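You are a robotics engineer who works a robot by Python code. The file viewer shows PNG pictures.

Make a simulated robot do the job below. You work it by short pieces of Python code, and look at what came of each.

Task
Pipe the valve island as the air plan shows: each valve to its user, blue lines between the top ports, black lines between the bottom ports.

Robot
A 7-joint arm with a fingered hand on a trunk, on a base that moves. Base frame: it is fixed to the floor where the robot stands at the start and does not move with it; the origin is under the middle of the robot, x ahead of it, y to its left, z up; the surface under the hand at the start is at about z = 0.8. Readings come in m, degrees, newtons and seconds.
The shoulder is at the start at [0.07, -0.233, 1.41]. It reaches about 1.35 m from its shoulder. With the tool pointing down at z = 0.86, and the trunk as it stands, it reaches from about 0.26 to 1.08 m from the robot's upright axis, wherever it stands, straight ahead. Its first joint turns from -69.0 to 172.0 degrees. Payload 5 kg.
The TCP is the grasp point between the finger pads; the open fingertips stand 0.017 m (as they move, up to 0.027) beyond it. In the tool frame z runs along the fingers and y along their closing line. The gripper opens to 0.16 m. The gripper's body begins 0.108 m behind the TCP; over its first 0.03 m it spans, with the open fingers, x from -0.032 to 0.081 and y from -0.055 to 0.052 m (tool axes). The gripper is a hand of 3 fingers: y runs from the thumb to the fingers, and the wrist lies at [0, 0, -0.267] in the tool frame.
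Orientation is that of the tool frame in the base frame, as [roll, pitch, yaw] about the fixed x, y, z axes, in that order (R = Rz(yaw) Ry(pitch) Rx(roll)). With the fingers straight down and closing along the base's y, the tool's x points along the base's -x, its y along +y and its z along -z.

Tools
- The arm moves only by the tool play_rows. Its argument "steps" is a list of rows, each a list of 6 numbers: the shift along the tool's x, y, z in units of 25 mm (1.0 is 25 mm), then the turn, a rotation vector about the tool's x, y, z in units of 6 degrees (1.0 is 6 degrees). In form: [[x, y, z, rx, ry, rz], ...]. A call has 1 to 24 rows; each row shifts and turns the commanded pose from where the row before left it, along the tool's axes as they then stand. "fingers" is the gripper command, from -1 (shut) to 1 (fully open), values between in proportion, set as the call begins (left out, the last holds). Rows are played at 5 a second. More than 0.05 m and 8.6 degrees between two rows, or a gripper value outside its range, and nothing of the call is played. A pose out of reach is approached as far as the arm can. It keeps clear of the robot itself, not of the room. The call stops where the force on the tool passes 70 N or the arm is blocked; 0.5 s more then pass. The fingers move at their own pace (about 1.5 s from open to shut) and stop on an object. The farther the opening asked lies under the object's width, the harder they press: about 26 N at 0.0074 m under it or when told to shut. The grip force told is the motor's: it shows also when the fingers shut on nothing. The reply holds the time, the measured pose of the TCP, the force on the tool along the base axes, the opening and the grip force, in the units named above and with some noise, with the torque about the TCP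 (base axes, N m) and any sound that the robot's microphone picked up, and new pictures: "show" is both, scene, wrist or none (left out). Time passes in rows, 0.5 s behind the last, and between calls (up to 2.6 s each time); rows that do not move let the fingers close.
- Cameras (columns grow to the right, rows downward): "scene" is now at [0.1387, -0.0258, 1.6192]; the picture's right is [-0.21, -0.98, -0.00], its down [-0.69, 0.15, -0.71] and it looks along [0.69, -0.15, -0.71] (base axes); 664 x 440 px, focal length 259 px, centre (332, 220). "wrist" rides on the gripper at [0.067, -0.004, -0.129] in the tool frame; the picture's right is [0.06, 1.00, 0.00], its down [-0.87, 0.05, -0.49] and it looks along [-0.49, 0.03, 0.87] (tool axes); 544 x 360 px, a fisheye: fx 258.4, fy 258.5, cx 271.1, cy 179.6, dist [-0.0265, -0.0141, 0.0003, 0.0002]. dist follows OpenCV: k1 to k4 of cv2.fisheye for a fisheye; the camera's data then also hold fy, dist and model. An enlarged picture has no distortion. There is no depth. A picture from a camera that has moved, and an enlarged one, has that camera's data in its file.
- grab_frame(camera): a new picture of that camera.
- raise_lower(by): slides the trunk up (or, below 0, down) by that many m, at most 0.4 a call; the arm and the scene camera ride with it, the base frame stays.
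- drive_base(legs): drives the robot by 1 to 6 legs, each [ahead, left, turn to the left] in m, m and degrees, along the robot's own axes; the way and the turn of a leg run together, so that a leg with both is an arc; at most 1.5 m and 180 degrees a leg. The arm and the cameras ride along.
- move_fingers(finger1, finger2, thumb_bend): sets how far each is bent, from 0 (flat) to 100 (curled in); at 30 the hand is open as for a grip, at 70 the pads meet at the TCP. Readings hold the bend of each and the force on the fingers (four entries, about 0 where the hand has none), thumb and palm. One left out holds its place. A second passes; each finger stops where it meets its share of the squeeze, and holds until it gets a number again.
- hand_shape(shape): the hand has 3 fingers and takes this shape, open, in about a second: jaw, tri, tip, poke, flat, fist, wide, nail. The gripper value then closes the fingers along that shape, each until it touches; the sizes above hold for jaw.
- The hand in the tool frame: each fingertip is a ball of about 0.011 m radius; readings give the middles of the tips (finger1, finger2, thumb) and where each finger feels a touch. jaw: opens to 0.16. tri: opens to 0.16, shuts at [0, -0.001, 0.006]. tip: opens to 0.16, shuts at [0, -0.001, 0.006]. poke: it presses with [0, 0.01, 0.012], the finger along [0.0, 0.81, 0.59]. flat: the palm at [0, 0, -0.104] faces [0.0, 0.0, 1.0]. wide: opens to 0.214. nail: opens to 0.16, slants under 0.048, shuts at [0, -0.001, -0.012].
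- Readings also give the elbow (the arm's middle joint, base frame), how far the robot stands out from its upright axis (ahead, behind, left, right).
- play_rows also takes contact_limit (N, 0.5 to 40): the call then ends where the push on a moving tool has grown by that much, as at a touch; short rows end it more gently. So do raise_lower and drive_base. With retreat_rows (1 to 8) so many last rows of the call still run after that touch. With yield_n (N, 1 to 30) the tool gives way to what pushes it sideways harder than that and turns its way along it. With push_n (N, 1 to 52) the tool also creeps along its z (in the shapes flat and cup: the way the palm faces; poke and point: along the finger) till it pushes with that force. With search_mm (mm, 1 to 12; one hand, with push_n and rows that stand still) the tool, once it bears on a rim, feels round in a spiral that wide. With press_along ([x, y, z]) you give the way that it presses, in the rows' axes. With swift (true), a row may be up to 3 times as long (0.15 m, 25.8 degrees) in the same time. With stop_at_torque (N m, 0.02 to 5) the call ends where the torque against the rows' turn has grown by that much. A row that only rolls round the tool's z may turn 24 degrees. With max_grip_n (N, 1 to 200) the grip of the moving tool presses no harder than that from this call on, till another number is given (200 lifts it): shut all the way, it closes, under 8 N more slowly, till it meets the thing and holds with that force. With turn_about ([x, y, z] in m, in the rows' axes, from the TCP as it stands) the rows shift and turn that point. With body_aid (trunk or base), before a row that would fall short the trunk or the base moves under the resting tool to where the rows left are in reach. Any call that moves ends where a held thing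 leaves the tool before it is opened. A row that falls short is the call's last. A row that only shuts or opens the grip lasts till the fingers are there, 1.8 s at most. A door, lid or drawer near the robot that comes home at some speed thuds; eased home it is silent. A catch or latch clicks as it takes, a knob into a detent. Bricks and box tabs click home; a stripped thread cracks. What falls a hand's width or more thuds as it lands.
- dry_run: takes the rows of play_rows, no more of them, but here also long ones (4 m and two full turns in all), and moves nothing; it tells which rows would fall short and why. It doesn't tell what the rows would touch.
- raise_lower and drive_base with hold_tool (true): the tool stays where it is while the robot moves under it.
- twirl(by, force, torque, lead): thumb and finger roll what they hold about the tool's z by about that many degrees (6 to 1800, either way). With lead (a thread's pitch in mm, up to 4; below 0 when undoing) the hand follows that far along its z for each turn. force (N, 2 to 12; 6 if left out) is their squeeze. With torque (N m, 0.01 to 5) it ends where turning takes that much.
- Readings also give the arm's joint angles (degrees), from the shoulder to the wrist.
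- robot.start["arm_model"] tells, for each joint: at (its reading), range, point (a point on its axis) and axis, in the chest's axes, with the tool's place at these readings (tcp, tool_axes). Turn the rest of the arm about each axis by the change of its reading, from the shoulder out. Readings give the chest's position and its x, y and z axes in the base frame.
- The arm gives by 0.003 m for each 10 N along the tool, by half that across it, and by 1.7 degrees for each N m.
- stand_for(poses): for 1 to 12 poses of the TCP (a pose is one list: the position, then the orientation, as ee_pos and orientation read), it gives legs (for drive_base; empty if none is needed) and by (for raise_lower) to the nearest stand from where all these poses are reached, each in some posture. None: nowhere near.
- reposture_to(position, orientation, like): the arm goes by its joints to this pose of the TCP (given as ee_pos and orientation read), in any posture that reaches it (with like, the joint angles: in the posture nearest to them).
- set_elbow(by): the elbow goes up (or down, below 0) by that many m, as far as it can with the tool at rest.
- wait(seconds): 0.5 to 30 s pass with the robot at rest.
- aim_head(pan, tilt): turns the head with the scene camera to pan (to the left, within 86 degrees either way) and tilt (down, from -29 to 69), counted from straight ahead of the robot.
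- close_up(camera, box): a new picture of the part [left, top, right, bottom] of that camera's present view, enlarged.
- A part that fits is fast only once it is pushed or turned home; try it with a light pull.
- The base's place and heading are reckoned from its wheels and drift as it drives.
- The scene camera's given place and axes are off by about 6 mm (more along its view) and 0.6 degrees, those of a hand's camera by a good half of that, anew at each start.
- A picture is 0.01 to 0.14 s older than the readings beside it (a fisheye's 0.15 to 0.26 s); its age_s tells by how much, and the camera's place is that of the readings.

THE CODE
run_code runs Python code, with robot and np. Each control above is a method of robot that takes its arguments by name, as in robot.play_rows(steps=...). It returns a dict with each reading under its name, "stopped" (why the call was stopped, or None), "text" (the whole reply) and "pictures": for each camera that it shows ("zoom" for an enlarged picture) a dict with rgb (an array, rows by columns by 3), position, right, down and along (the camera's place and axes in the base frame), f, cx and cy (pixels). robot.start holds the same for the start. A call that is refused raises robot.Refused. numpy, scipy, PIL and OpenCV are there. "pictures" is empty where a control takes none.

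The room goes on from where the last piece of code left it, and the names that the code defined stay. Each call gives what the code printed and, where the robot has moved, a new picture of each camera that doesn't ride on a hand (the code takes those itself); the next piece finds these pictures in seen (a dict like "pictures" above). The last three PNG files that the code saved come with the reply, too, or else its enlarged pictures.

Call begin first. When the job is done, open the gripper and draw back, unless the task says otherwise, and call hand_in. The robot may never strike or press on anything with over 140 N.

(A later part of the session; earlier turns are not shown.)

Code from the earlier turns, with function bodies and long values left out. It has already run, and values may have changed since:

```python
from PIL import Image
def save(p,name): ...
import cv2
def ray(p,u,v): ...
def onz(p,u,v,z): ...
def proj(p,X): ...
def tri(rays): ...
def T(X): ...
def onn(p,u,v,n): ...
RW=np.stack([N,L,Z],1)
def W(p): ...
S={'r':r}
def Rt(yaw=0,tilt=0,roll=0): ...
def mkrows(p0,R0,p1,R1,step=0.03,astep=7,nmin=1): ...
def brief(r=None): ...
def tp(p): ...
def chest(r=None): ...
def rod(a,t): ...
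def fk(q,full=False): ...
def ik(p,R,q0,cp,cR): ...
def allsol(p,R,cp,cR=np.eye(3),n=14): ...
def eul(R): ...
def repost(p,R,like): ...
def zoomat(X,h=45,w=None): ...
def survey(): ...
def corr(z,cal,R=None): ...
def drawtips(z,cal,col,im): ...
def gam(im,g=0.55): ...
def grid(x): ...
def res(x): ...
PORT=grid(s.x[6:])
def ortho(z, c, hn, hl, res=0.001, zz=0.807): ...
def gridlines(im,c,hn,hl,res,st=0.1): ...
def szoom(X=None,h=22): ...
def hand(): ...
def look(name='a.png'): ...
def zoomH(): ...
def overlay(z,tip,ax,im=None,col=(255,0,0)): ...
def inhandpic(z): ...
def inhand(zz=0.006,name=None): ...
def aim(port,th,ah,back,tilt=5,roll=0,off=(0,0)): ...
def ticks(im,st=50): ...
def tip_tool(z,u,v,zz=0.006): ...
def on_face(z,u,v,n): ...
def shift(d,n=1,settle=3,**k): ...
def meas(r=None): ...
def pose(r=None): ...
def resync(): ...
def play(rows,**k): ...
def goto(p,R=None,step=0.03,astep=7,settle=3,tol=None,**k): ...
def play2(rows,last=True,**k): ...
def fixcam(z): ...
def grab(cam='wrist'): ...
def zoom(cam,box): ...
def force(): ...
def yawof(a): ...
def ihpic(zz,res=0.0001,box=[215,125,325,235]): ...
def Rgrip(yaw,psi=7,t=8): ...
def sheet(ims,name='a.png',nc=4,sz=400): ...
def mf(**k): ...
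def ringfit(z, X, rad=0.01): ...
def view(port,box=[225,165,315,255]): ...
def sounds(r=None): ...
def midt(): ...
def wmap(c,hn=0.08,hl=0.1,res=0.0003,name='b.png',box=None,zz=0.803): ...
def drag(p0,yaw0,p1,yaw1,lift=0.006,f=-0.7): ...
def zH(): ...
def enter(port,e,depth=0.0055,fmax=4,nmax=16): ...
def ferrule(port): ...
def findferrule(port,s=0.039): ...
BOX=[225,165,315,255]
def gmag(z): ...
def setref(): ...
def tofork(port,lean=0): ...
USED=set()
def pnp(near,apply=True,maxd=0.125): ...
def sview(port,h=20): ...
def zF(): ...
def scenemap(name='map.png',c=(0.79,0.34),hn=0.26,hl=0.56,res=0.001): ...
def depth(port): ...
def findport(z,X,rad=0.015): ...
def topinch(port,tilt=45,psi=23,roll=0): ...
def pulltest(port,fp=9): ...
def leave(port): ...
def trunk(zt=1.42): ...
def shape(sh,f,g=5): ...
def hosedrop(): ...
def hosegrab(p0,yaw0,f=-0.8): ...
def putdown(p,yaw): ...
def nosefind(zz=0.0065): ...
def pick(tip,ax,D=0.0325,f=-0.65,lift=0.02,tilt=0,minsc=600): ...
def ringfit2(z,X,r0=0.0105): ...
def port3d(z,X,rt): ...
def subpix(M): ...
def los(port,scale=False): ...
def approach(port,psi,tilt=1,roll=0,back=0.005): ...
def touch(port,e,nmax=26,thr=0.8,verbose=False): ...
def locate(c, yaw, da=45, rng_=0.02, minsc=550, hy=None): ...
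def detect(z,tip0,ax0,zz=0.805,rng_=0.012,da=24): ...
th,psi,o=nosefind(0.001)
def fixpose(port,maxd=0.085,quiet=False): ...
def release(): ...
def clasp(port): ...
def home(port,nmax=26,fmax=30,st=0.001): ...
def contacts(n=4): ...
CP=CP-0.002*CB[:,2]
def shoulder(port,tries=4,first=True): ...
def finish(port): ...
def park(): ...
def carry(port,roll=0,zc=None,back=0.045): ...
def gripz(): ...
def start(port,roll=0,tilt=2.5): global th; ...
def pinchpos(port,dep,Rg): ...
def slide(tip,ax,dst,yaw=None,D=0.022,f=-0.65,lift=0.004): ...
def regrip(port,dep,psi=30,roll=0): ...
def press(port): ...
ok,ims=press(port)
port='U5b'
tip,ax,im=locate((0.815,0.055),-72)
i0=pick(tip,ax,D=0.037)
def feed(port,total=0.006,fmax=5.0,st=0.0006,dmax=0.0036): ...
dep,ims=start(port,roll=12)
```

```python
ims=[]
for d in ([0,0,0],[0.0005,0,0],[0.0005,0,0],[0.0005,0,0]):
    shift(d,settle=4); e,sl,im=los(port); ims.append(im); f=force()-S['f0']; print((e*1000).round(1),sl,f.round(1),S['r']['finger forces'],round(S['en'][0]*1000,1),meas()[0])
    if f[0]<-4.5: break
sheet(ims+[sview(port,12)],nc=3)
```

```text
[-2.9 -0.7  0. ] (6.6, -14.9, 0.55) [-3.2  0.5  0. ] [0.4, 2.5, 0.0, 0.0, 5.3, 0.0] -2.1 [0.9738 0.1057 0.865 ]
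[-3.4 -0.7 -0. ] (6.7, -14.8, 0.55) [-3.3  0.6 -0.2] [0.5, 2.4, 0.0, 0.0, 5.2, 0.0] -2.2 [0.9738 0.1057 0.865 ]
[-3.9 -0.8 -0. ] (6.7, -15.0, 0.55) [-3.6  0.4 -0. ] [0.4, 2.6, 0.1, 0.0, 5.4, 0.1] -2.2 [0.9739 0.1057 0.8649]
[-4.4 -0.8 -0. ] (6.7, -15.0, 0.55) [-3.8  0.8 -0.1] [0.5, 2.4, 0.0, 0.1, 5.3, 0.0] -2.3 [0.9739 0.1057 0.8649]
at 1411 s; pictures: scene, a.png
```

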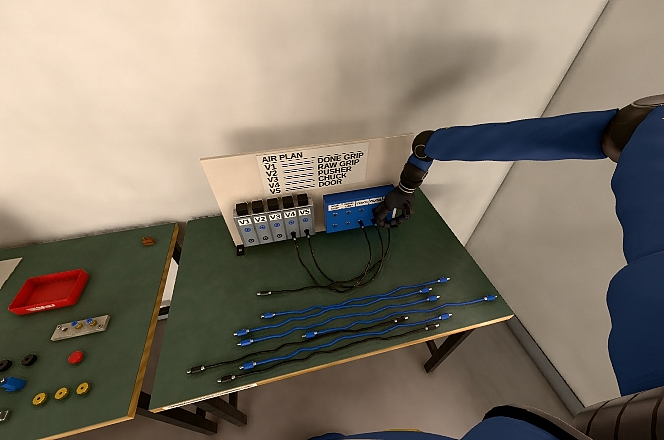

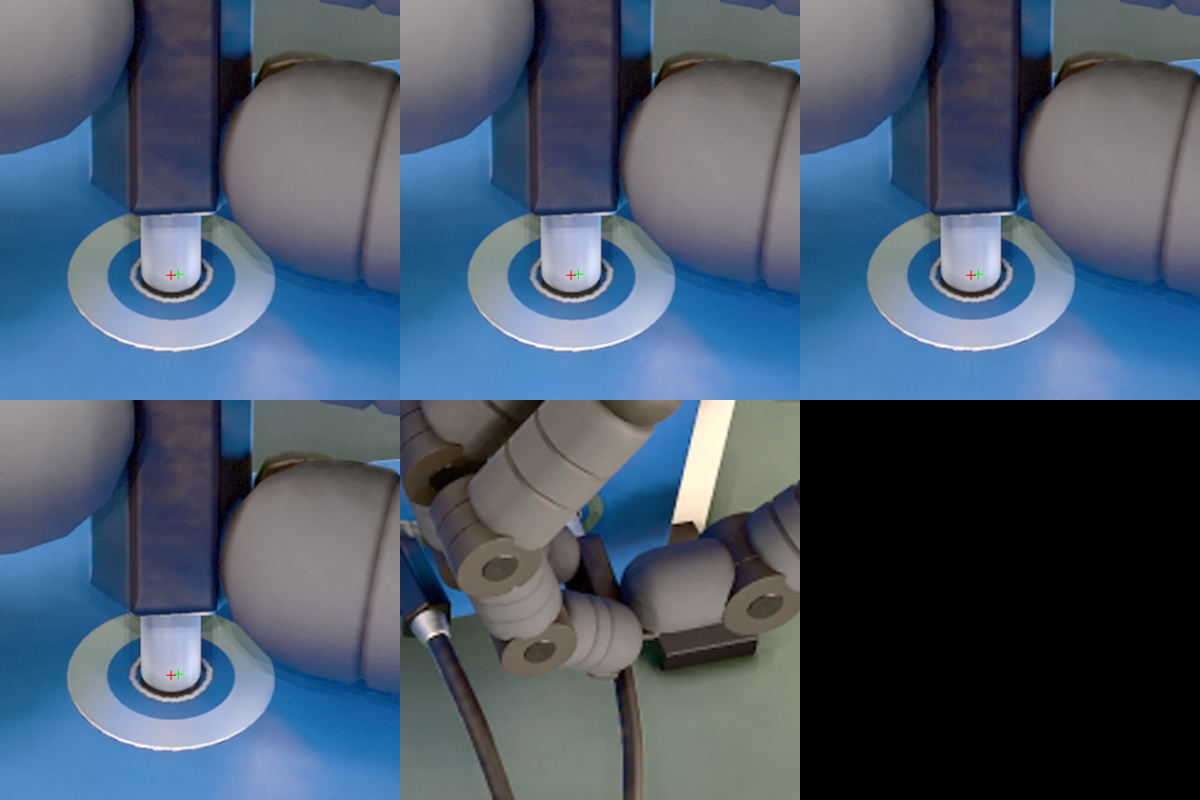

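```python
print(S['r']['text'][:900])
ims=[]
for d in ([0.0007,0,0],[0.0007,0,0],[0.0007,0,0]):
    shift(d,settle=4); e,sl,im=los(port); ims.append(im); f=force()-S['f0']; print((e*1000).round(1),sl,f.round(1),S['r']['finger forces'],round(S['en'][0]*1000,1),meas()[0])
    if f[0]<-5.5: break
sheet(ims+[sview(port,12)],nc=4)
```

```text
t: 1411.4
ee_pos: [0.8942, -0.4001, 0.8649]
orientation: [167.7, 2.2, 148.1]
ft_force: [-2.8, 1.7, 0.5]
mean force: [-2.89, 2.61, -0.2]
ft_torque: [-0.03, -0.02, -0.01]
finger_gap: 0.0031
grasp_force: 5.1
shape: nail
bend: [75.0, 73.0, 59.0]
finger forces: [0.5, 2.4, 0.0, 0.1, 5.3, 0.0]
fingertips: [[0.0148, 0.0072, -0.0106], [-0.0148, 0.0135, -0.0116], [-0.0002, -0.017, -0.013]]
touch: [[0.0063, 0.0016, -0.0091], [-0.0157, 0.0059, -0.008], [0.0006, -0.0078, -0.0047]]
joint angles: [90.5, 51.5, -115.9, 89.7, -55.0, 8.3, 39.0]
elbow: [0.454, -0.441, 1.4036]
joints allow a turn about the tool's z of: [140.0, -220.0]
trunk travel left (down, up): [-0.808, 0.132]
robot x, y, heading: [0.4151, 0.35, -31.4]
stands out: [0.848, 0.28, 0.28, 0.755]
chest position: [0.4171, 0.3383, 1.4189]
chest axes: [[0.852, -0.5235, -0.0043], [0.5235, 0.852, 0.0051], [0.001, -0.0065, 1.0]]
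head pan, tilt: [-12.
[-5.1 -0.7 -0.1] (8.3, -16.3, 0.53) [-6.3  1.1  0.2] [0.7, 3.1, 0.0, 0.1, 5.4, 0.0] -2.6 [0.9753 0.1063 0.8639]
at 1413 s; pictures: scene, a.png
```

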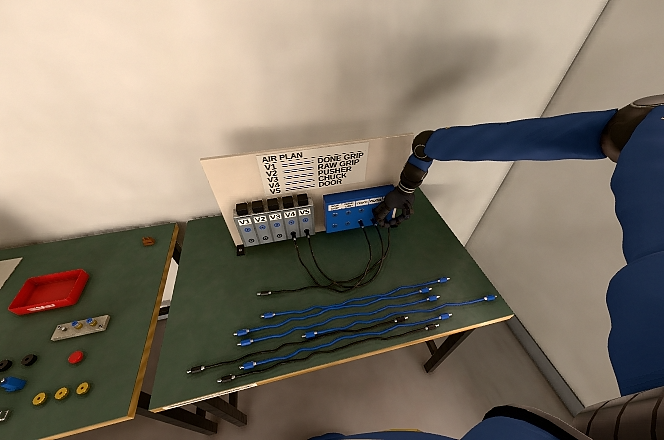

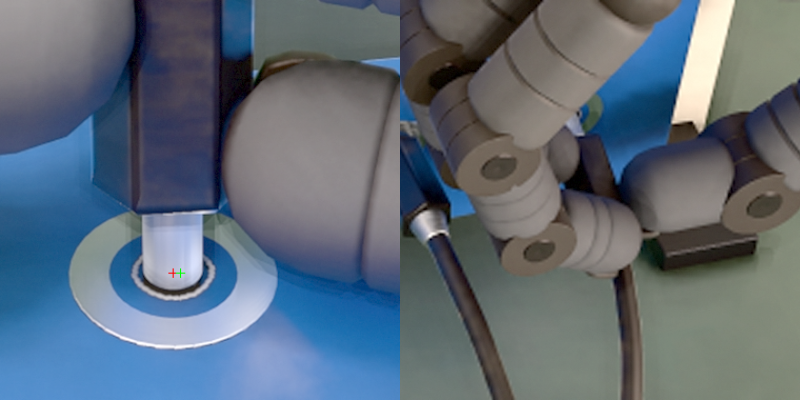

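```python
shift([-0.0035,0,0],n=2,settle=3); print(force().round(1),meas()[0]); shift([-0.002,0,0],n=1,settle=4); print(force().round(1),meas()[0],pose()[0]); hand()
print(BOX,CP,th)
z=zoom('wrist',BOX); print(z['rgb'].shape); Image.fromarray(gam(z['rgb'])).save('a.png')
```

```text
[0.2 0.9 0.4] [0.9736 0.1069 0.8648]
[-0.1 -0.1 -0.3] [0.9718 0.1044 0.8659] [0.9713 0.1058 0.8636]
tips [[0.0148, 0.0072, -0.0106], [-0.0149, 0.0141, -0.0121], [-0.0002, -0.017, -0.013]] ff [0.1, 1.0, 0.1, 0.1, 4.0, 0.0] gap 0.0027 3.1 {'touch': [None, [-0.0157, 0.004, -0.008], [0.0007, -0.0093, -0.0036]]}
[225, 165, 315, 255] [ 0.0734 -0.0032 -0.1322] [-0.0328 -0.0019 -0.0072]
(544, 544, 3)
at 1415 s; pictures: scene, a.png
```

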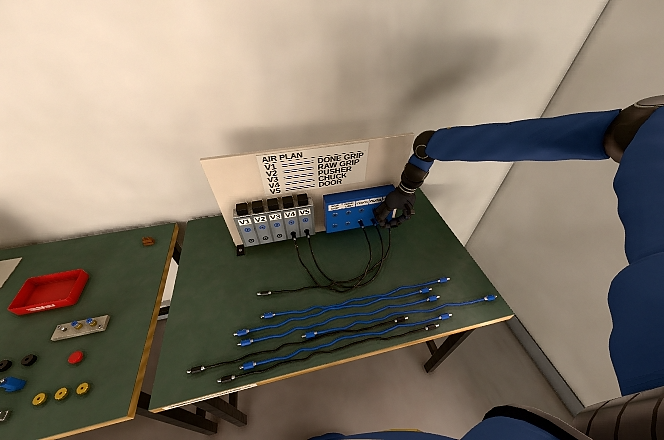

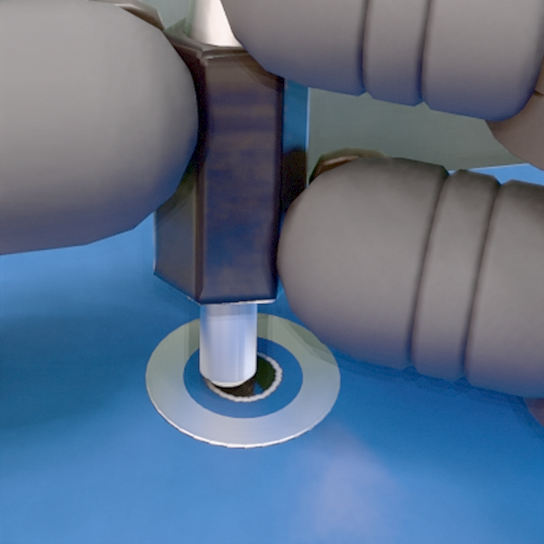

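```python
def track(z,u,yr,rng_=26):
    g=cv2.GaussianBlur(z['rgb'].astype(np.float32),(0,0),1.2); u=int(round(u)); yr=int(round(yr))
    def pk(a,i): 
        if 0<i<len(a)-1 and a[i-1]+a[i+1]-2*a[i]<0: return i+0.5*(a[i-1]-a[i+1])/(a[i-1]+a[i+1]-2*a[i])
        return i
    for it in range(2):
        col=g[yr-rng_-3:yr+rng_+4,u-16:u+17,:2].mean((1,2)); d=col[6:]-col[:-6]; y=yr-rng_+pk(d,int(d.argmax())); yi=int(round(y))
        row=g[yi+4:yi+30,u-rng_-40:u+rng_+41]; e=np.minimum(np.linalg.norm((row[:,4:]-row[:,:-4]).mean(0),axis=1),45)
        W_=S.get('nw'); best=None
        for w in ([W_] if W_ else range(52,63)):
            s_=e[:-w]+e[w:]; xs=u-rng_-38+np.arange(len(s_))+w/2; s_=cv2.GaussianBlur(s_[None],(0,0),1.0)[0]*(np.abs(xs-u)<=rng_); i=int(s_.argmax())
            if best is None or s_[i]>best[0]: best=(s_[i],xs[0]+pk(s_,i),w)
        x=best[1]; u=int(round(x)); yr=yi; rng_=8
    return x,y,best[2],float(d.max()),float(best[0])
def setref():
    z=zoom('wrist',BOX); p,R=pose(); u,v=proj(z,p+R@th)[0]; S['nw']=None
    x,y,w,a,b=track(z,u,v-68); S['nw']=w; S['ref']=(x,y,u,v); S['last']=(x,y); print('ref',round(x-u,1),round(y-v,1),w,round(a),round(b))
def los(port,scale=False):
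    z=zoom('wrist',BOX); x0,y0,u,v=S['ref']; x,y,w,a,b=track(z,*S['last'],rng_=20); S['last']=(x,y); du,dv=x-x0,y-y0
    c,r_,n_=ringfit2(z,S['c']); S['c']=c
    p,R=pose(); t=p+R@th; c3=z['position']+(c-z['position'])*0.0105/r_; S['en']=(c3[0]-t[0],n_)
    if scale and n_>50: c=c3; S['c']=c
    q=on_face(z,u+du,v+dv,c[0])
    im=gam(z['rgb']).copy()
    for (a_,b_),col in ((proj(z,c)[0],(255,0,0)),((u+du,v+dv),(0,255,0)),((x,y),(255,255,0))): cv2.drawMarker(im,(int(round(a_)),int(round(b_))),col,cv2.MARKER_CROSS,9,1)
    return np.array([c[0]-t[0],c[1]-q[1],c[2]-q[2]]),(round(float(du),1),round(float(dv),1),round(a)),im[100:480,70:450]
shift([-0.02,0,0.005],n=4); play([[0]*6]*4,fingers=-1,max_grip_n=5); hand()
th,psi,o=nosefind(gripz()); e,im=approach(port,psi-1,tilt=2.5,roll=12); sheet([o[:400],im,zH()])
```

```text
tips [[0.0152, 0.0069, -0.0104], [-0.0149, 0.0141, -0.0121], [-0.0002, -0.017, -0.013]] ff [0.1, 1.0, 0.1, 0.0, 4.1, 0.0] gap 0.0027 2.9 {'touch': [None, [-0.0159, 0.0047, -0.0078], [0.0012, -0.0093, -0.0045]]}
nose [ 0.033  -0.0024  0.007 ] yaw -1.5 score 333
nose length seen 11.4
ref 1.2 -72.1 52 102 88
aligned [ 4.5  0.4 -0.8] (0.9, -0.2, 83) [-0.1 -0.2 -0.1] (np.float64(0.004518284482997514), 106)
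at 1422 s; pictures: scene, a.png
```

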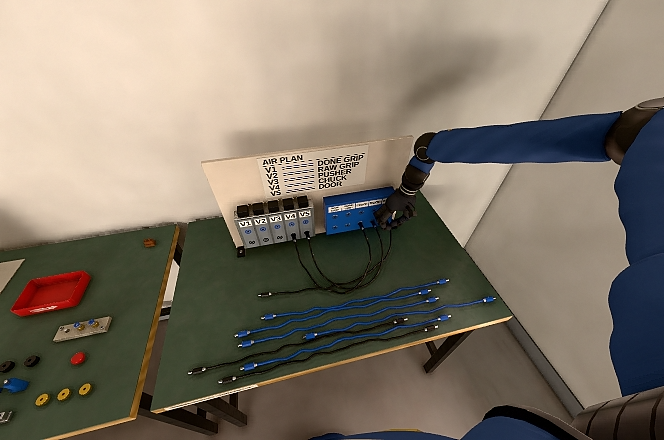

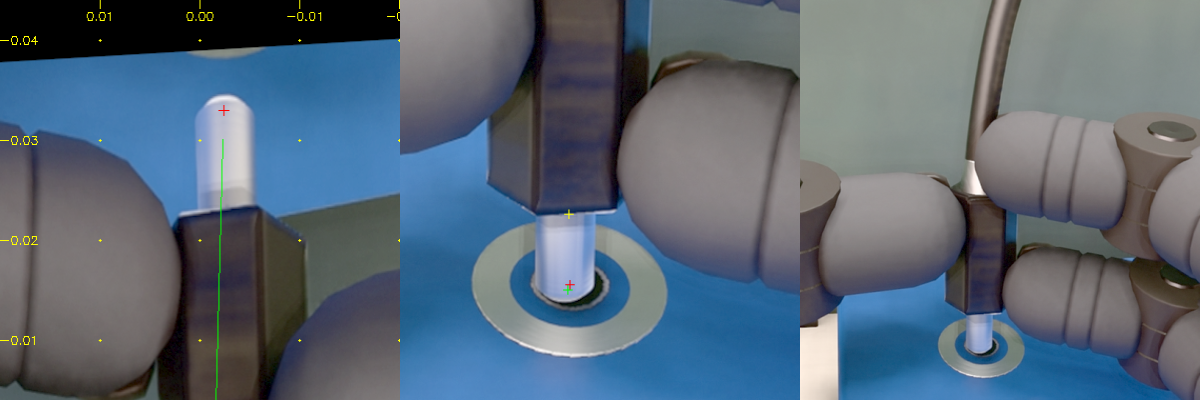

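```python
def laydown(p,yaw):
    p0,R=pose()
    if p0[0]>0.93: shift([-0.035,0,0.005],n=4,settle=0)
    goto([p[0],p[1],0.86],Rt(yaw),step=0.01,astep=4,settle=0); goto([p[0],p[1],0.815],step=0.01,settle=0)
    goto([p[0],p[1],0.796],step=0.003,contact_limit=2.5); play([[0]*6]*5,fingers=-0.6,max_grip_n=20)
    p_,R=pose(); shift([0,0,0.045],n=4,settle=0); return p_-R[:,0]*0.012
c=laydown((0.875,0.075),-30); tip,ax,im=locate(c,-30); sheet([im,zH()])
```

```text
STOPPED stopped in row 6: the force on the tool changed by as much as was asked; the commanded pos
located [0.8792 0.0357 0.805 ] -56.0 627
at 1433 s; pictures: scene, a.png
```

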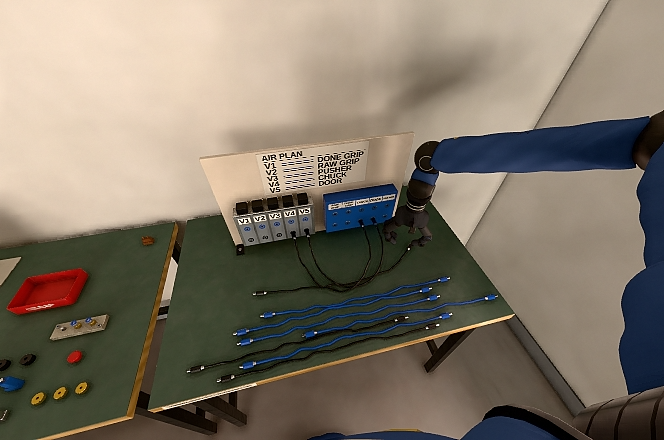

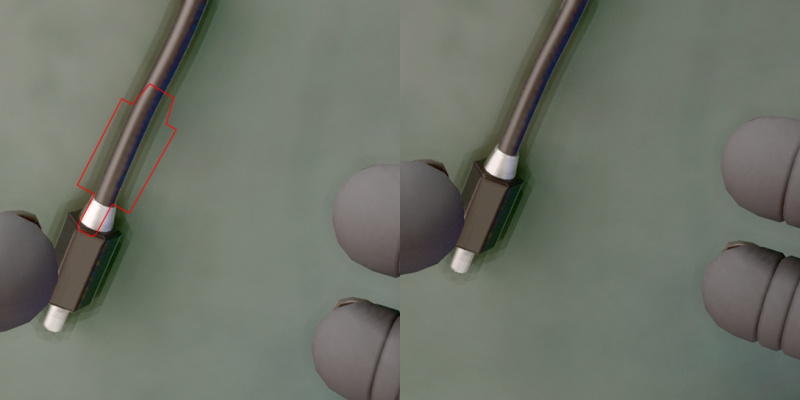

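```python
c=tip+ax*0.014
tip,ax,im=locate(c,-50,da=20,rng_=0.012); sheet([im])
```

```text
located [0.9015 0.0105 0.805 ] -50.0 1056
at 1434 s; pictures: scene, a.png
```

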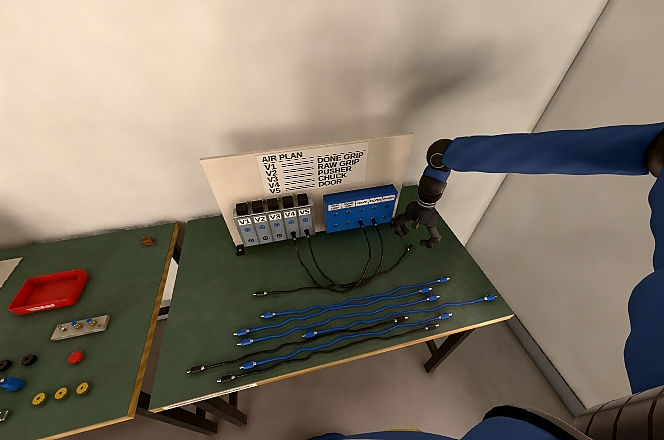

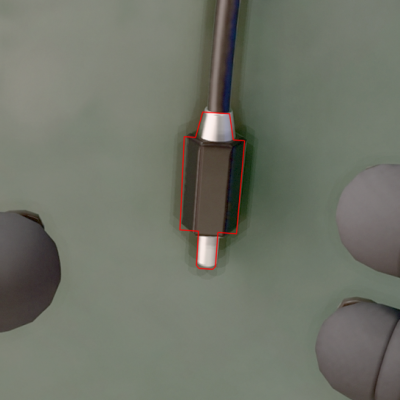

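```python
i0=pick(tip,ax,D=0.037); carry(port,roll=12); dep,ims=start(port,roll=12); sheet([i0]+ims+[sview(port)],nc=3)
```

```text
STOPPED stopped in row 6: the force on the tool changed by as much as was asked; the commanded pos
down [0.8799 0.0414 0.7996] score 1072
tips [[0.015, 0.0071, -0.011], [-0.0154, 0.0133, -0.0116], [-0.0001, -0.018, -0.0147]] ff [0.0, 2.0, 0.0, 0.0, 5.2, 0.0] gap 0.0036 4.8 {'touch': [None, [-0.02, 0.0058, -0.0043], [0.0014, -0.0087, -0.0091]]}
tips [[0.0155, 0.0065, -0.0103], [-0.0154, 0.0133, -0.0116], [-0.0001, -0.018, -0.0147]] ff [0.0, 1.9, 0.0, 0.0, 5.0, 0.0] gap 0.0033 4.9 {'touch': [None, [-0.0189, 0.0064, -0.0045], [0.0016, -0.0084, -0.008]]}
nose [ 0.0364 -0.0024  0.001 ] yaw 1.0 score 377
nose length seen 7.8
ref -12.3 -46.7 54 56 37
aligned [ 5.6 -1.   1.7] (11.8, -0.5, 40) [-0.  -0.4 -0.4] (np.float64(0.005629894737694818), 96)
[-0.8  0.4 -0.6] (15.1, -0.3, 70) [-0.9  0.6 -0.2] 1.0 -0.8 76
Traceback (most recent call last):
  File "code134", line 1, in <module>
    i0=pick(tip,ax,D=0.037); carry(port,roll=12); dep,ims=start(port,roll=12); sheet([i0]+ims+[sview(port)],nc=3)
                                                          ~~~~~^^^^^^^^^^^^^^
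  File "code111", line 18, in start
    if max(abs(sl[0]),abs(sl[1]))>12: sheet([o[:400],im]+ims[-2:]); raise RuntimeError('plug shifted')
                                                                    ^^^^^^^^^^^^^^^^^^^^^^^^^^^^^^^^^^
RuntimeError: plug shifted
at 1472 s; pictures: scene, a.png
```

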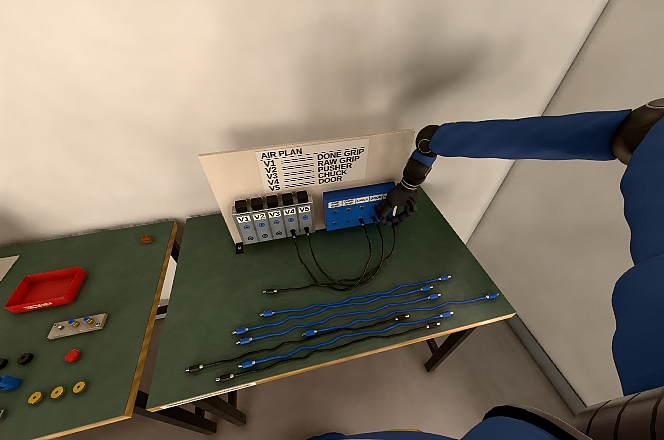

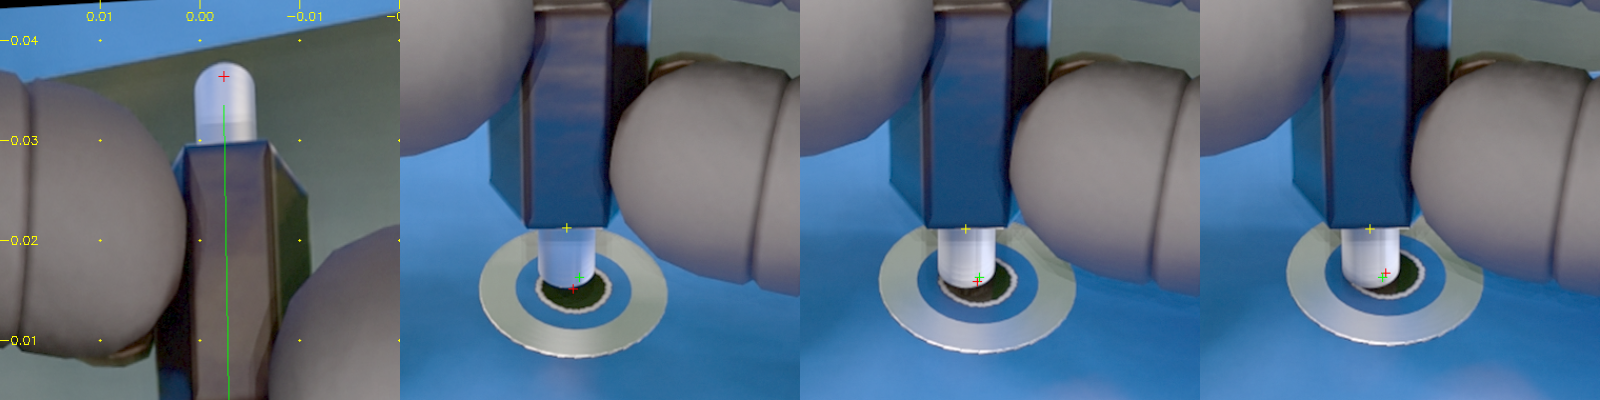

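```python
def setref():
    z=zoom('wrist',BOX); p,R=pose(); u,v=proj(z,p+R@th)[0]; S['nw']=None
    x,y,w,a,b=track(z,u,v-(S['noselen']-1.4)*7.6,rng_=14); S['nw']=w
    if abs(x-u)>4.5: print('ref x odd',x-u); x=u-1
    S['ref']=(x,y,u,v); S['last']=(x,y); print('ref',round(x-u,1),round(y-v,1),w,round(a),round(b))
def approach(port,psi,tilt=1,roll=0,back=0.005):
    ps=np.radians(psi); R_=aim(port,th,np.array([-np.cos(ps),np.sin(ps),0]),0,tilt=tilt,roll=roll)[1]
    P=PORT[port].copy(); S['c']=P.copy(); setref()
    d=R_@(th-CP); S['los']=d/d[0]
    goto(P+np.array([-0.012,0,0.005])-R_@th,R_,step=0.006,astep=2,contact_limit=4)
    S['f0']=RW.T@np.array(play([[0]*6]*6)['mean force'])*0.5
    e,sl,im=los(port,True); dn=e[0]-back; shift(np.array([0,e[1],e[2]])+dn*S['los'],n=3)
    e,sl,im=los(port,True); print('aligned',(e*1000).round(1),sl,force().round(1),S['en'])
    S['sl0']=sl
    return e,im
def los(port,scale=False):
    z=zoom('wrist',BOX); x0,y0,u,v=S['ref']; x,y,w,a,b=track(z,*S['last'],rng_=16)
    if b<48 and abs(x-S['last'][0])>3: x=S['last'][0]
    S['last']=(x,y); du,dv=x-x0,y-y0
    c,r_,n_=ringfit2(z,S['c']); S['c']=c
    p,R=pose(); t=p+R@th; c3=z['position']+(c-z['position'])*0.0105/r_; S['en']=(c3[0]-t[0],n_)
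    if scale and n_>50: c=c3; S['c']=c
    q=on_face(z,u+du,v+dv,c[0])
    im=gam(z['rgb']).copy()
    for (a_,b_),col in ((proj(z,c)[0],(255,0,0)),((u+du,v+dv),(0,255,0)),((x,y),(255,255,0))): cv2.drawMarker(im,(int(round(a_)),int(round(b_))),col,cv2.MARKER_CROSS,9,1)
    return np.array([c[0]-t[0],c[1]-q[1],c[2]-q[2]]),(round(float(du),1),round(float(dv),1),round(b)),im[100:480,70:450]
shift([-0.004,0,0],n=2,settle=1); shift([-0.04,0,0.008],n=5); hand()
dep,ims=start(port,roll=12); sheet(ims+[sview(port)],nc=3)
```

```text
tips [[0.0153, 0.008, -0.0108], [-0.0154, 0.0133, -0.0116], [0.0, -0.0168, -0.0134]] ff [0.1, 2.2, 0.0, 0.1, 5.4, 0.1] gap 0.0032 4.8 {'touch': [None, [-0.0192, 0.0059, -0.0046], [0.0009, -0.0079, -0.0079]]}
nose [ 0.0364 -0.0022  0.001 ] yaw 1.5 score 377
nose length seen 7.9
ref 0.1 -46.6 52 110 90
aligned [ 5.   0.2 -0.2] (1.9, -0.5, 76) [-0.2  0.2  0.2] (np.float64(0.004991369963011971), 83)
[ 2.9  0.1 -0.1] (-1.3, -0.1, 81) [-0.2  0.1 -0.1] 0.1 2.9 91
feed 0.1:-0.0N(-1,0) 1.5:0.1N(-1,0) 1.5:-0.1N(-1,0) 2.9:-0.0N(-1,0) 3.3:-0.0N(-1,0) 3.0:-0.1N(-12,0) 4.0:0.9N(-10,-1) 3.9:3.2N(-9,-3) 3.8:4.1N(-9,-3) 3.5:5.0N(-6,-9) 3.0:4.2N(-5,-8) 2.8:4.9N(-3,-13) [-4.9  0.4  0. ] [0.0, 2.8, 0.1, 0.1, 5.1, 0.0]
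at 1497 s; pictures: scene, a.png
```

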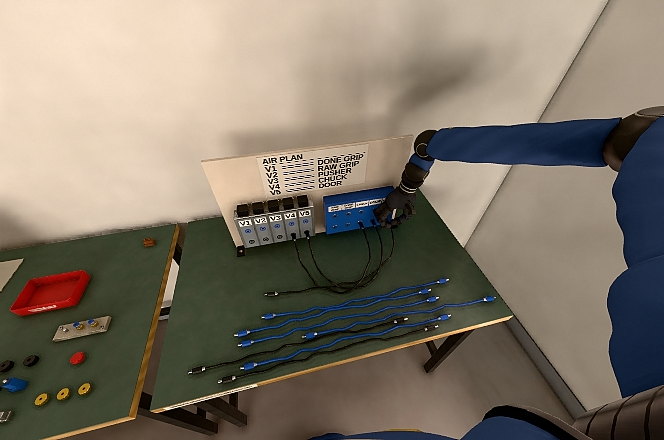

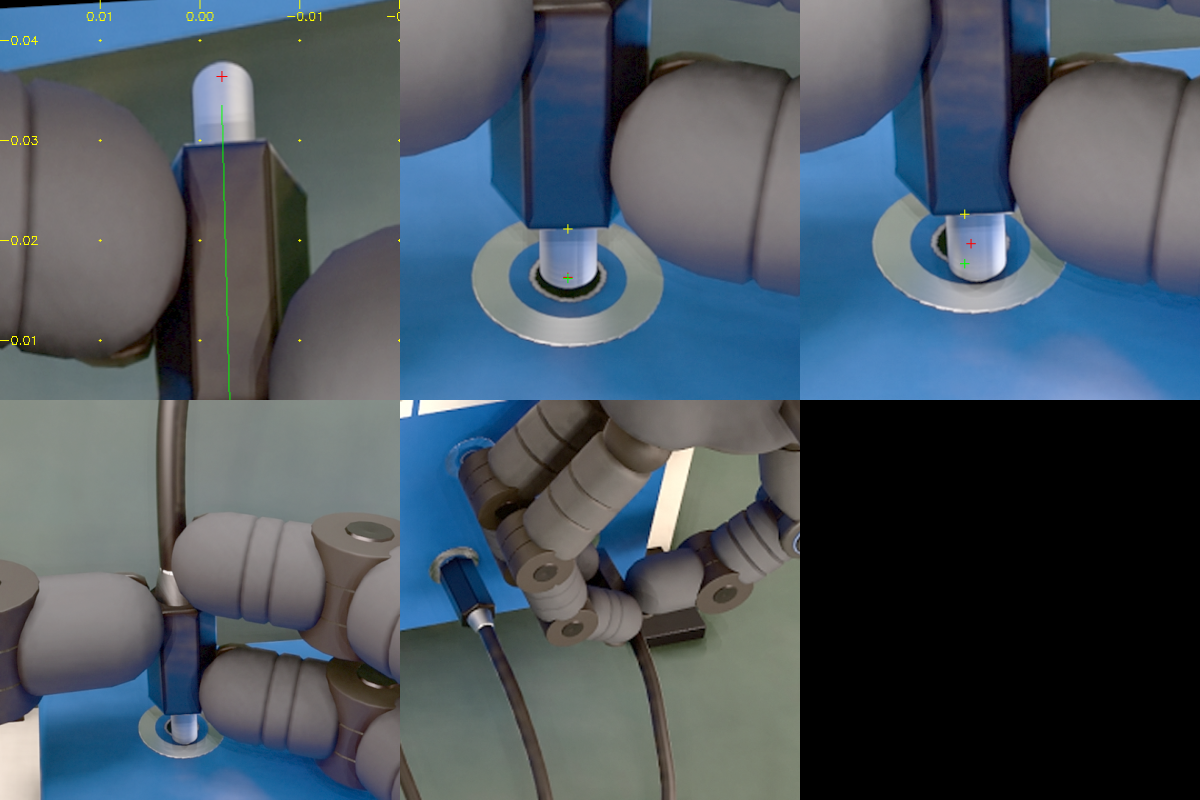

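```python
def los(port,scale=False):
    z=zoom('wrist',BOX); x0,y0,u,v=S['ref']; x,y,w,a,b=track(z,x0,S['last'][1],rng_=14)
    S['last']=(x0,y); du,dv=0,y-y0
    c,r_,n_=ringfit2(z,S['c']); S['c']=c
    p,R=pose(); t=p+R@th; c3=z['position']+(c-z['position'])*0.0105/r_; S['en']=(c3[0]-t[0],n_)
    if scale and n_>50: c=c3; S['c']=c
    q=on_face(z,u+du,v+dv,c[0])
    im=gam(z['rgb']).copy()
    for (a_,b_),col in ((proj(z,c)[0],(255,0,0)),((u+du,v+dv),(0,255,0)),((x,y),(255,255,0))): cv2.drawMarker(im,(int(round(a_)),int(round(b_))),col,cv2.MARKER_CROSS,9,1)
    return np.array([c[0]-t[0],c[1]-q[1],c[2]-q[2]]),(0.0,round(float(dv),1),round(x-x0)),im[100:480,70:450]
def touch(port,e,nmax=30,verbose=False):
    ims=[]; ff0=np.array(S['r']['finger forces']); log=[]
    for i in range(nmax):
        st=0.0007 if e[0]>0.003 else 0.0004
        shift(np.array([0,0.6*e[1],0.6*e[2]])+st*S['los'],settle=4); f=force()-S['f0']; e,sl,im=los(port); ims.append(im)
        ds=abs(sl[1]-S['sl0'][1]); dff=np.abs(np.array(S['r']['finger forces'])-ff0).max()
        hit=f[0]<-1.1 or (ds>1.8 and f[0]<-0.4) or ds>3.5 or dff>0.55
        log.append('%.1f,%.1f,%.1f'%tuple(e*1000))
        if hit: print(' | '.join(log[-5:])); print('touch',(e*1000).round(1),sl,f.round(1),round(dff,1),round(S['en'][0]*1000,1),S['en'][1])
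        if hit or e[0]<-0.004: break
    return e,ims
shift([-0.004,0,0],n=2,settle=1); shift([-0.04,0,0.008],n=5); hand()
th,psi,o=nosefind(gripz()); sheet([o[:400],zH()])
```

```text
tips [[0.015, 0.0058, -0.0104], [-0.0154, 0.0133, -0.0116], [0.0, -0.0168, -0.0134]] ff [0.1, 1.8, 0.1, 0.1, 5.5, 0.0] gap 0.0026 4.3 {'touch': [None, [-0.0171, 0.0052, -0.0068], [0.0025, -0.0088, -0.0049]]}
nose [ 0.0338 -0.0022  0.0032] yaw 1.5 score 361
nose length seen 8.5
at 1501 s; pictures: scene, a.png
```

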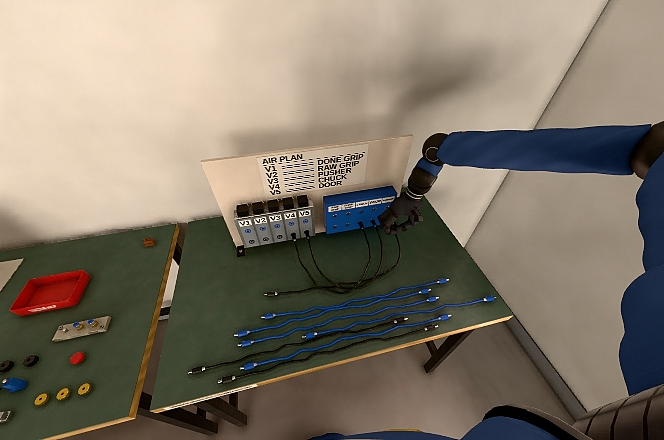

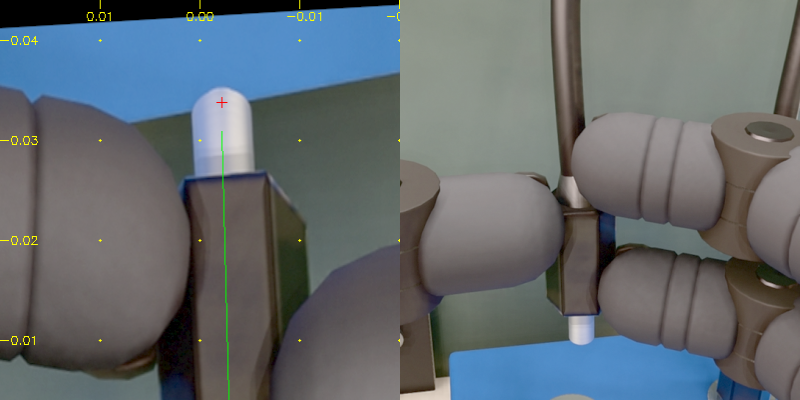

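```python
e,im=approach(port,psi-1,tilt=2,roll=12); e,ims=touch(port,e); sheet([im]+ims[-3:])
```

```text
ref 1.9 -52.0 52 106 90
aligned [4.7 0.8 0.4] (0.0, -0.9, 1) [ 0.1 -0.1 -0.2] (np.float64(0.004674340627714324), 82)
2.2,1.3,-0.9 | 1.8,1.1,0.8 | 1.4,-0.4,-0.4 | 1.0,-0.5,0.1 | 0.6,-0.3,0.0
touch [ 0.6 -0.3  0. ] (0.0, 2.2, -7) [-0.2 -0.1  0.3] 1.2 0.2 86
at 1514 s; pictures: scene, a.png
```

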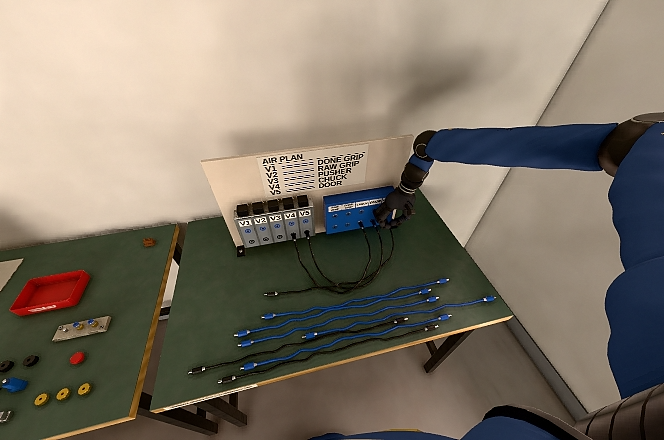

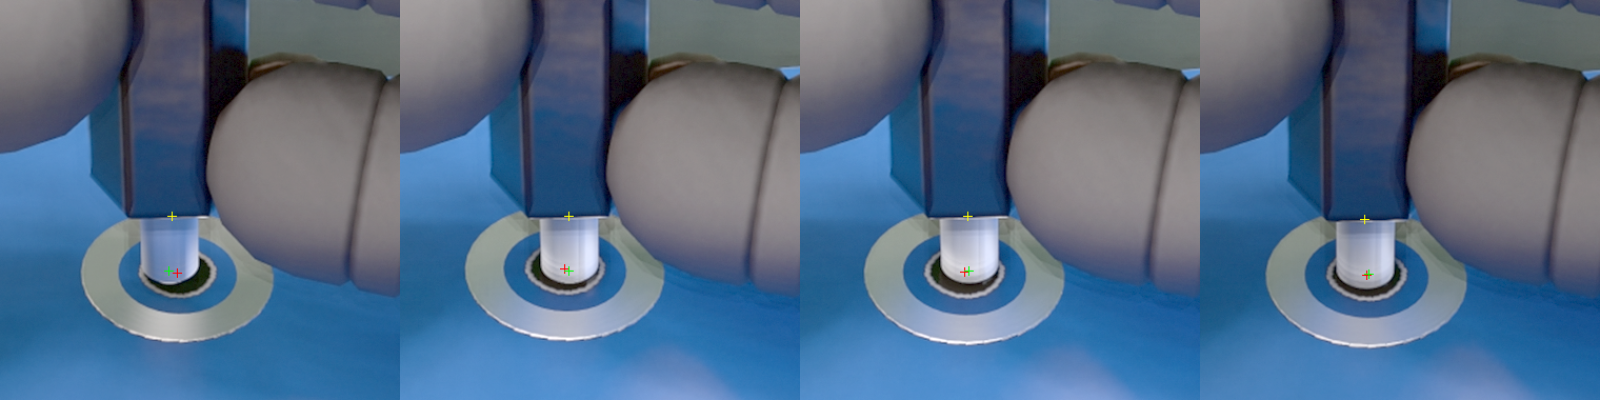

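```python
dep,i2=feed(port,total=0.010,fmax=7,dmax=0.0053); sheet([i2[len(i2)//2],i2[-1],zH(),sview(port)])
```

```text
feed 1.4:1.2N(0,1) 1.5:1.4N(0,2) 1.8:1.6N(0,1) 2.0:2.5N(0,2) 2.4:3.0N(0,0) 3.0:3.5N(0,0) 3.0:4.4N(0,0) 4.8:3.6N(0,-3) 4.8:3.9N(0,-3) 4.8:6.1N(0,-4) 4.8:7.2N(0,-6) [-7.2 -0.6  0.6] [0.0, 2.5, 0.0, 0.0, 5.9, 0.0]
at 1526 s; pictures: scene, a.png
```

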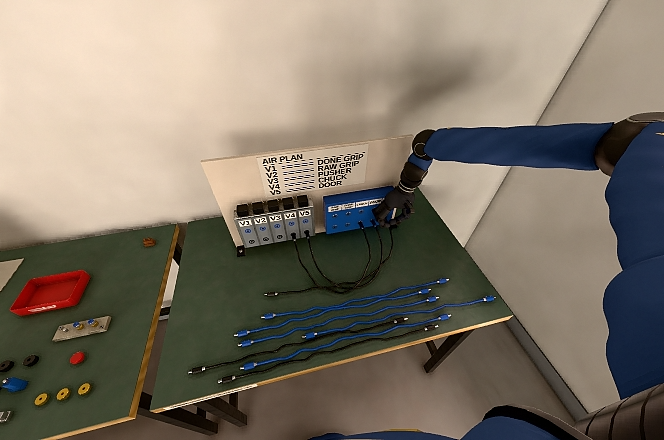

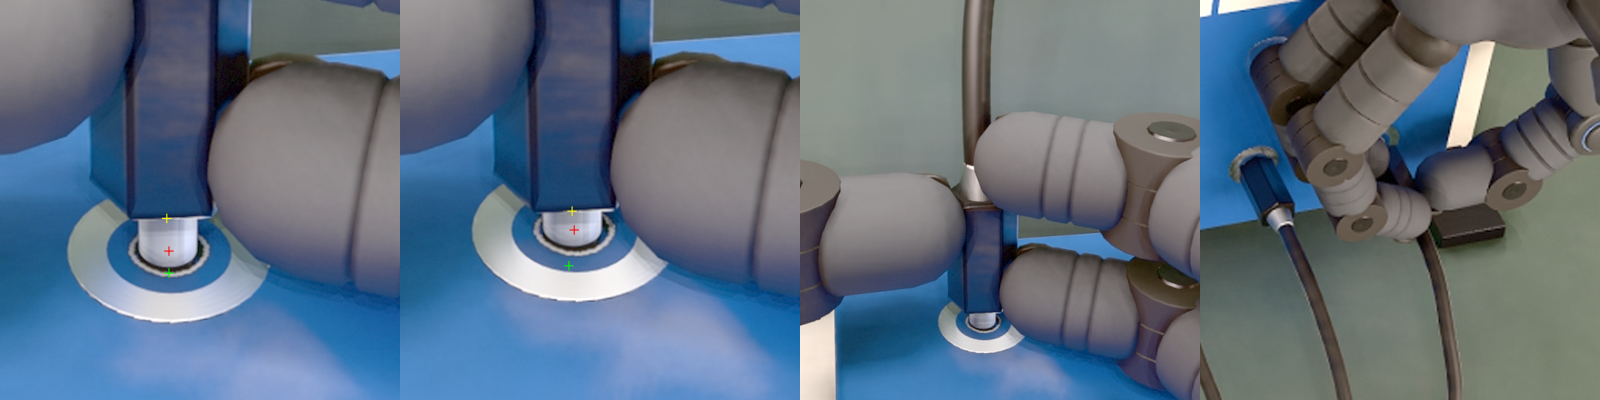

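```python
D,ims=regrip(port,dep,roll=10); sheet(ims,nc=3)
```

```text
fix [-2.9 -0.3 -0.3] [('U4b', 56), ('U4t', 108), ('U5b', 82), ('U5t', 112)] [0.6 0.5 0.6 0.4]
fix [0.8 0.4 1.7] [('U4t', 110), ('U5b', 80), ('U5t', 63)] [0.4 0.5 0.4]
fix [-0.7 -0.6  0.4] [('U4t', 110), ('U5b', 81), ('U5t', 74)] [0.5 0.7 0.3]
[-0.1 -0.3  0.1]
contacts f2 [ 1.9 -9.7 -2.5] thumb [ 2.2 10.2 -1.5] ff [0.0, 0.9, 0.1, 0.0, 2.2, 0.0] dy 0.0317 [ 0.3  0.1 -0.1]
  mid [-34.1  -3.4   0.2]
contacts f2 [ 3.5 -7.5  1.6] thumb [3.8 8.4 1.9] ff [0.0, 3.3, 0.0, 0.1, 4.4, 0.1] dy 0.0279 [-0.7 -0.5  0.4]
  mid [-38.1  -2.2  -2.9]
at 1558 s; pictures: scene, a.png
```

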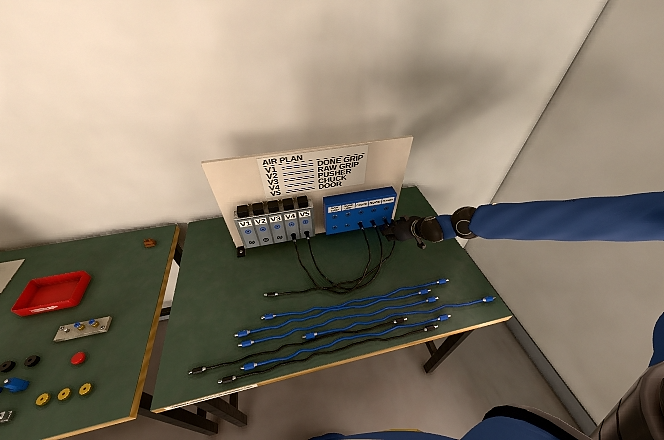

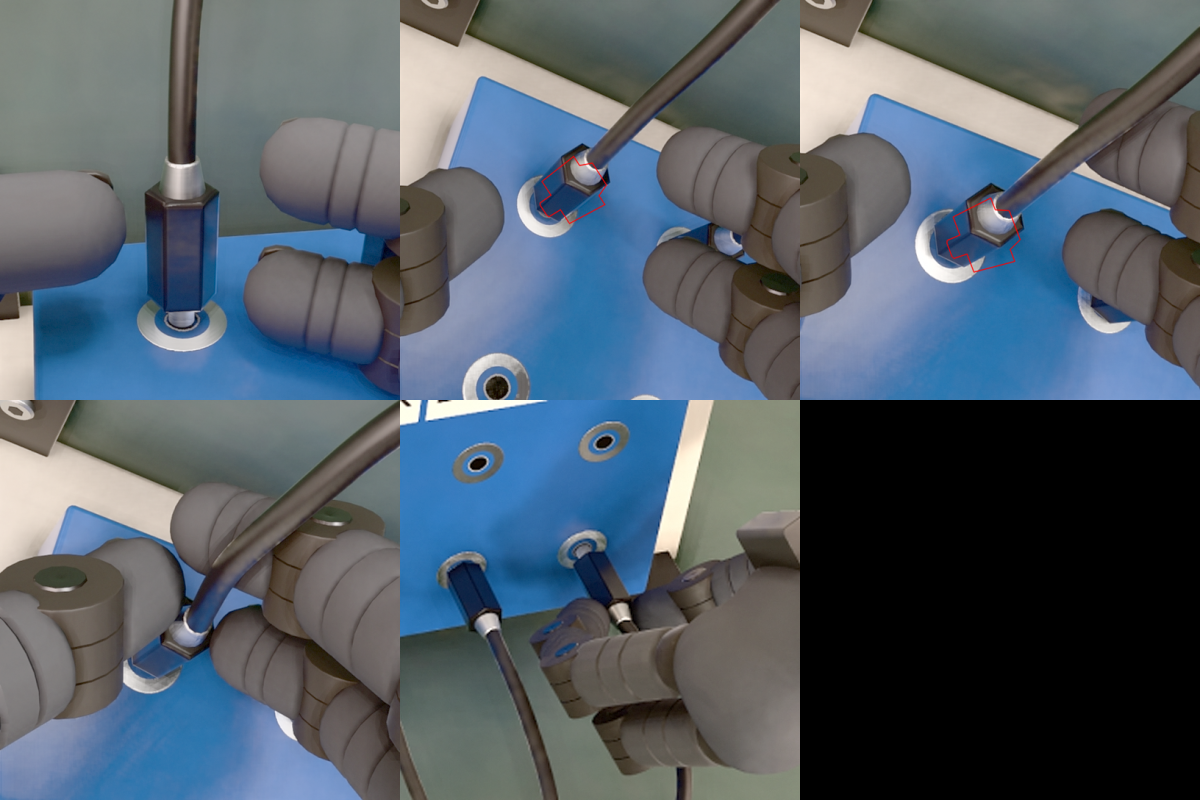

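```python
def closeout(port,mp=True):
    ok,ims=press(port)
    if ok:
        im=finish(port); park(); ims=[ims[0],im,sview(port)]
        if mp: scenemap()
    sheet(ims); print(sorted(USED)); return ok
closeout(port)
```

```text
contacts f2 [ 4.2 -6.5  1. ] thumb [6.1 4.3 1.8] ff [0.0, 6.3, 0.1, 0.1, 7.0, 0.1] dy 0.0242 [-2.3 -0.7 -0.4]
contacts f2 [ 3.4 -5.9  2.6] thumb [4.4 1.6 0.2] ff [0.0, 12.4, 0.0, 0.1, 11.0, 0.0] dy 0.0191 [-2.3  0.6  0.1]
-39:4 -39:6 -38:8 -38:11 -38:12 -38:13 -38:13 -38:15 -36:17 -34:15 ['heard: snap'] mid [-33.9   1.   -2.7] [-15.   -0.6   0.1] [0.0, 13.2, 0.0, 0.1, 18.7, 0.0]
pull [3.0, 3.6, 4.6, 7.0, 8.8] HOLDS
['U3b', 'U4b', 'U5b', 'V4b', 'V5b']
at 1596 s; pictures: scene, map.png, a.png
```

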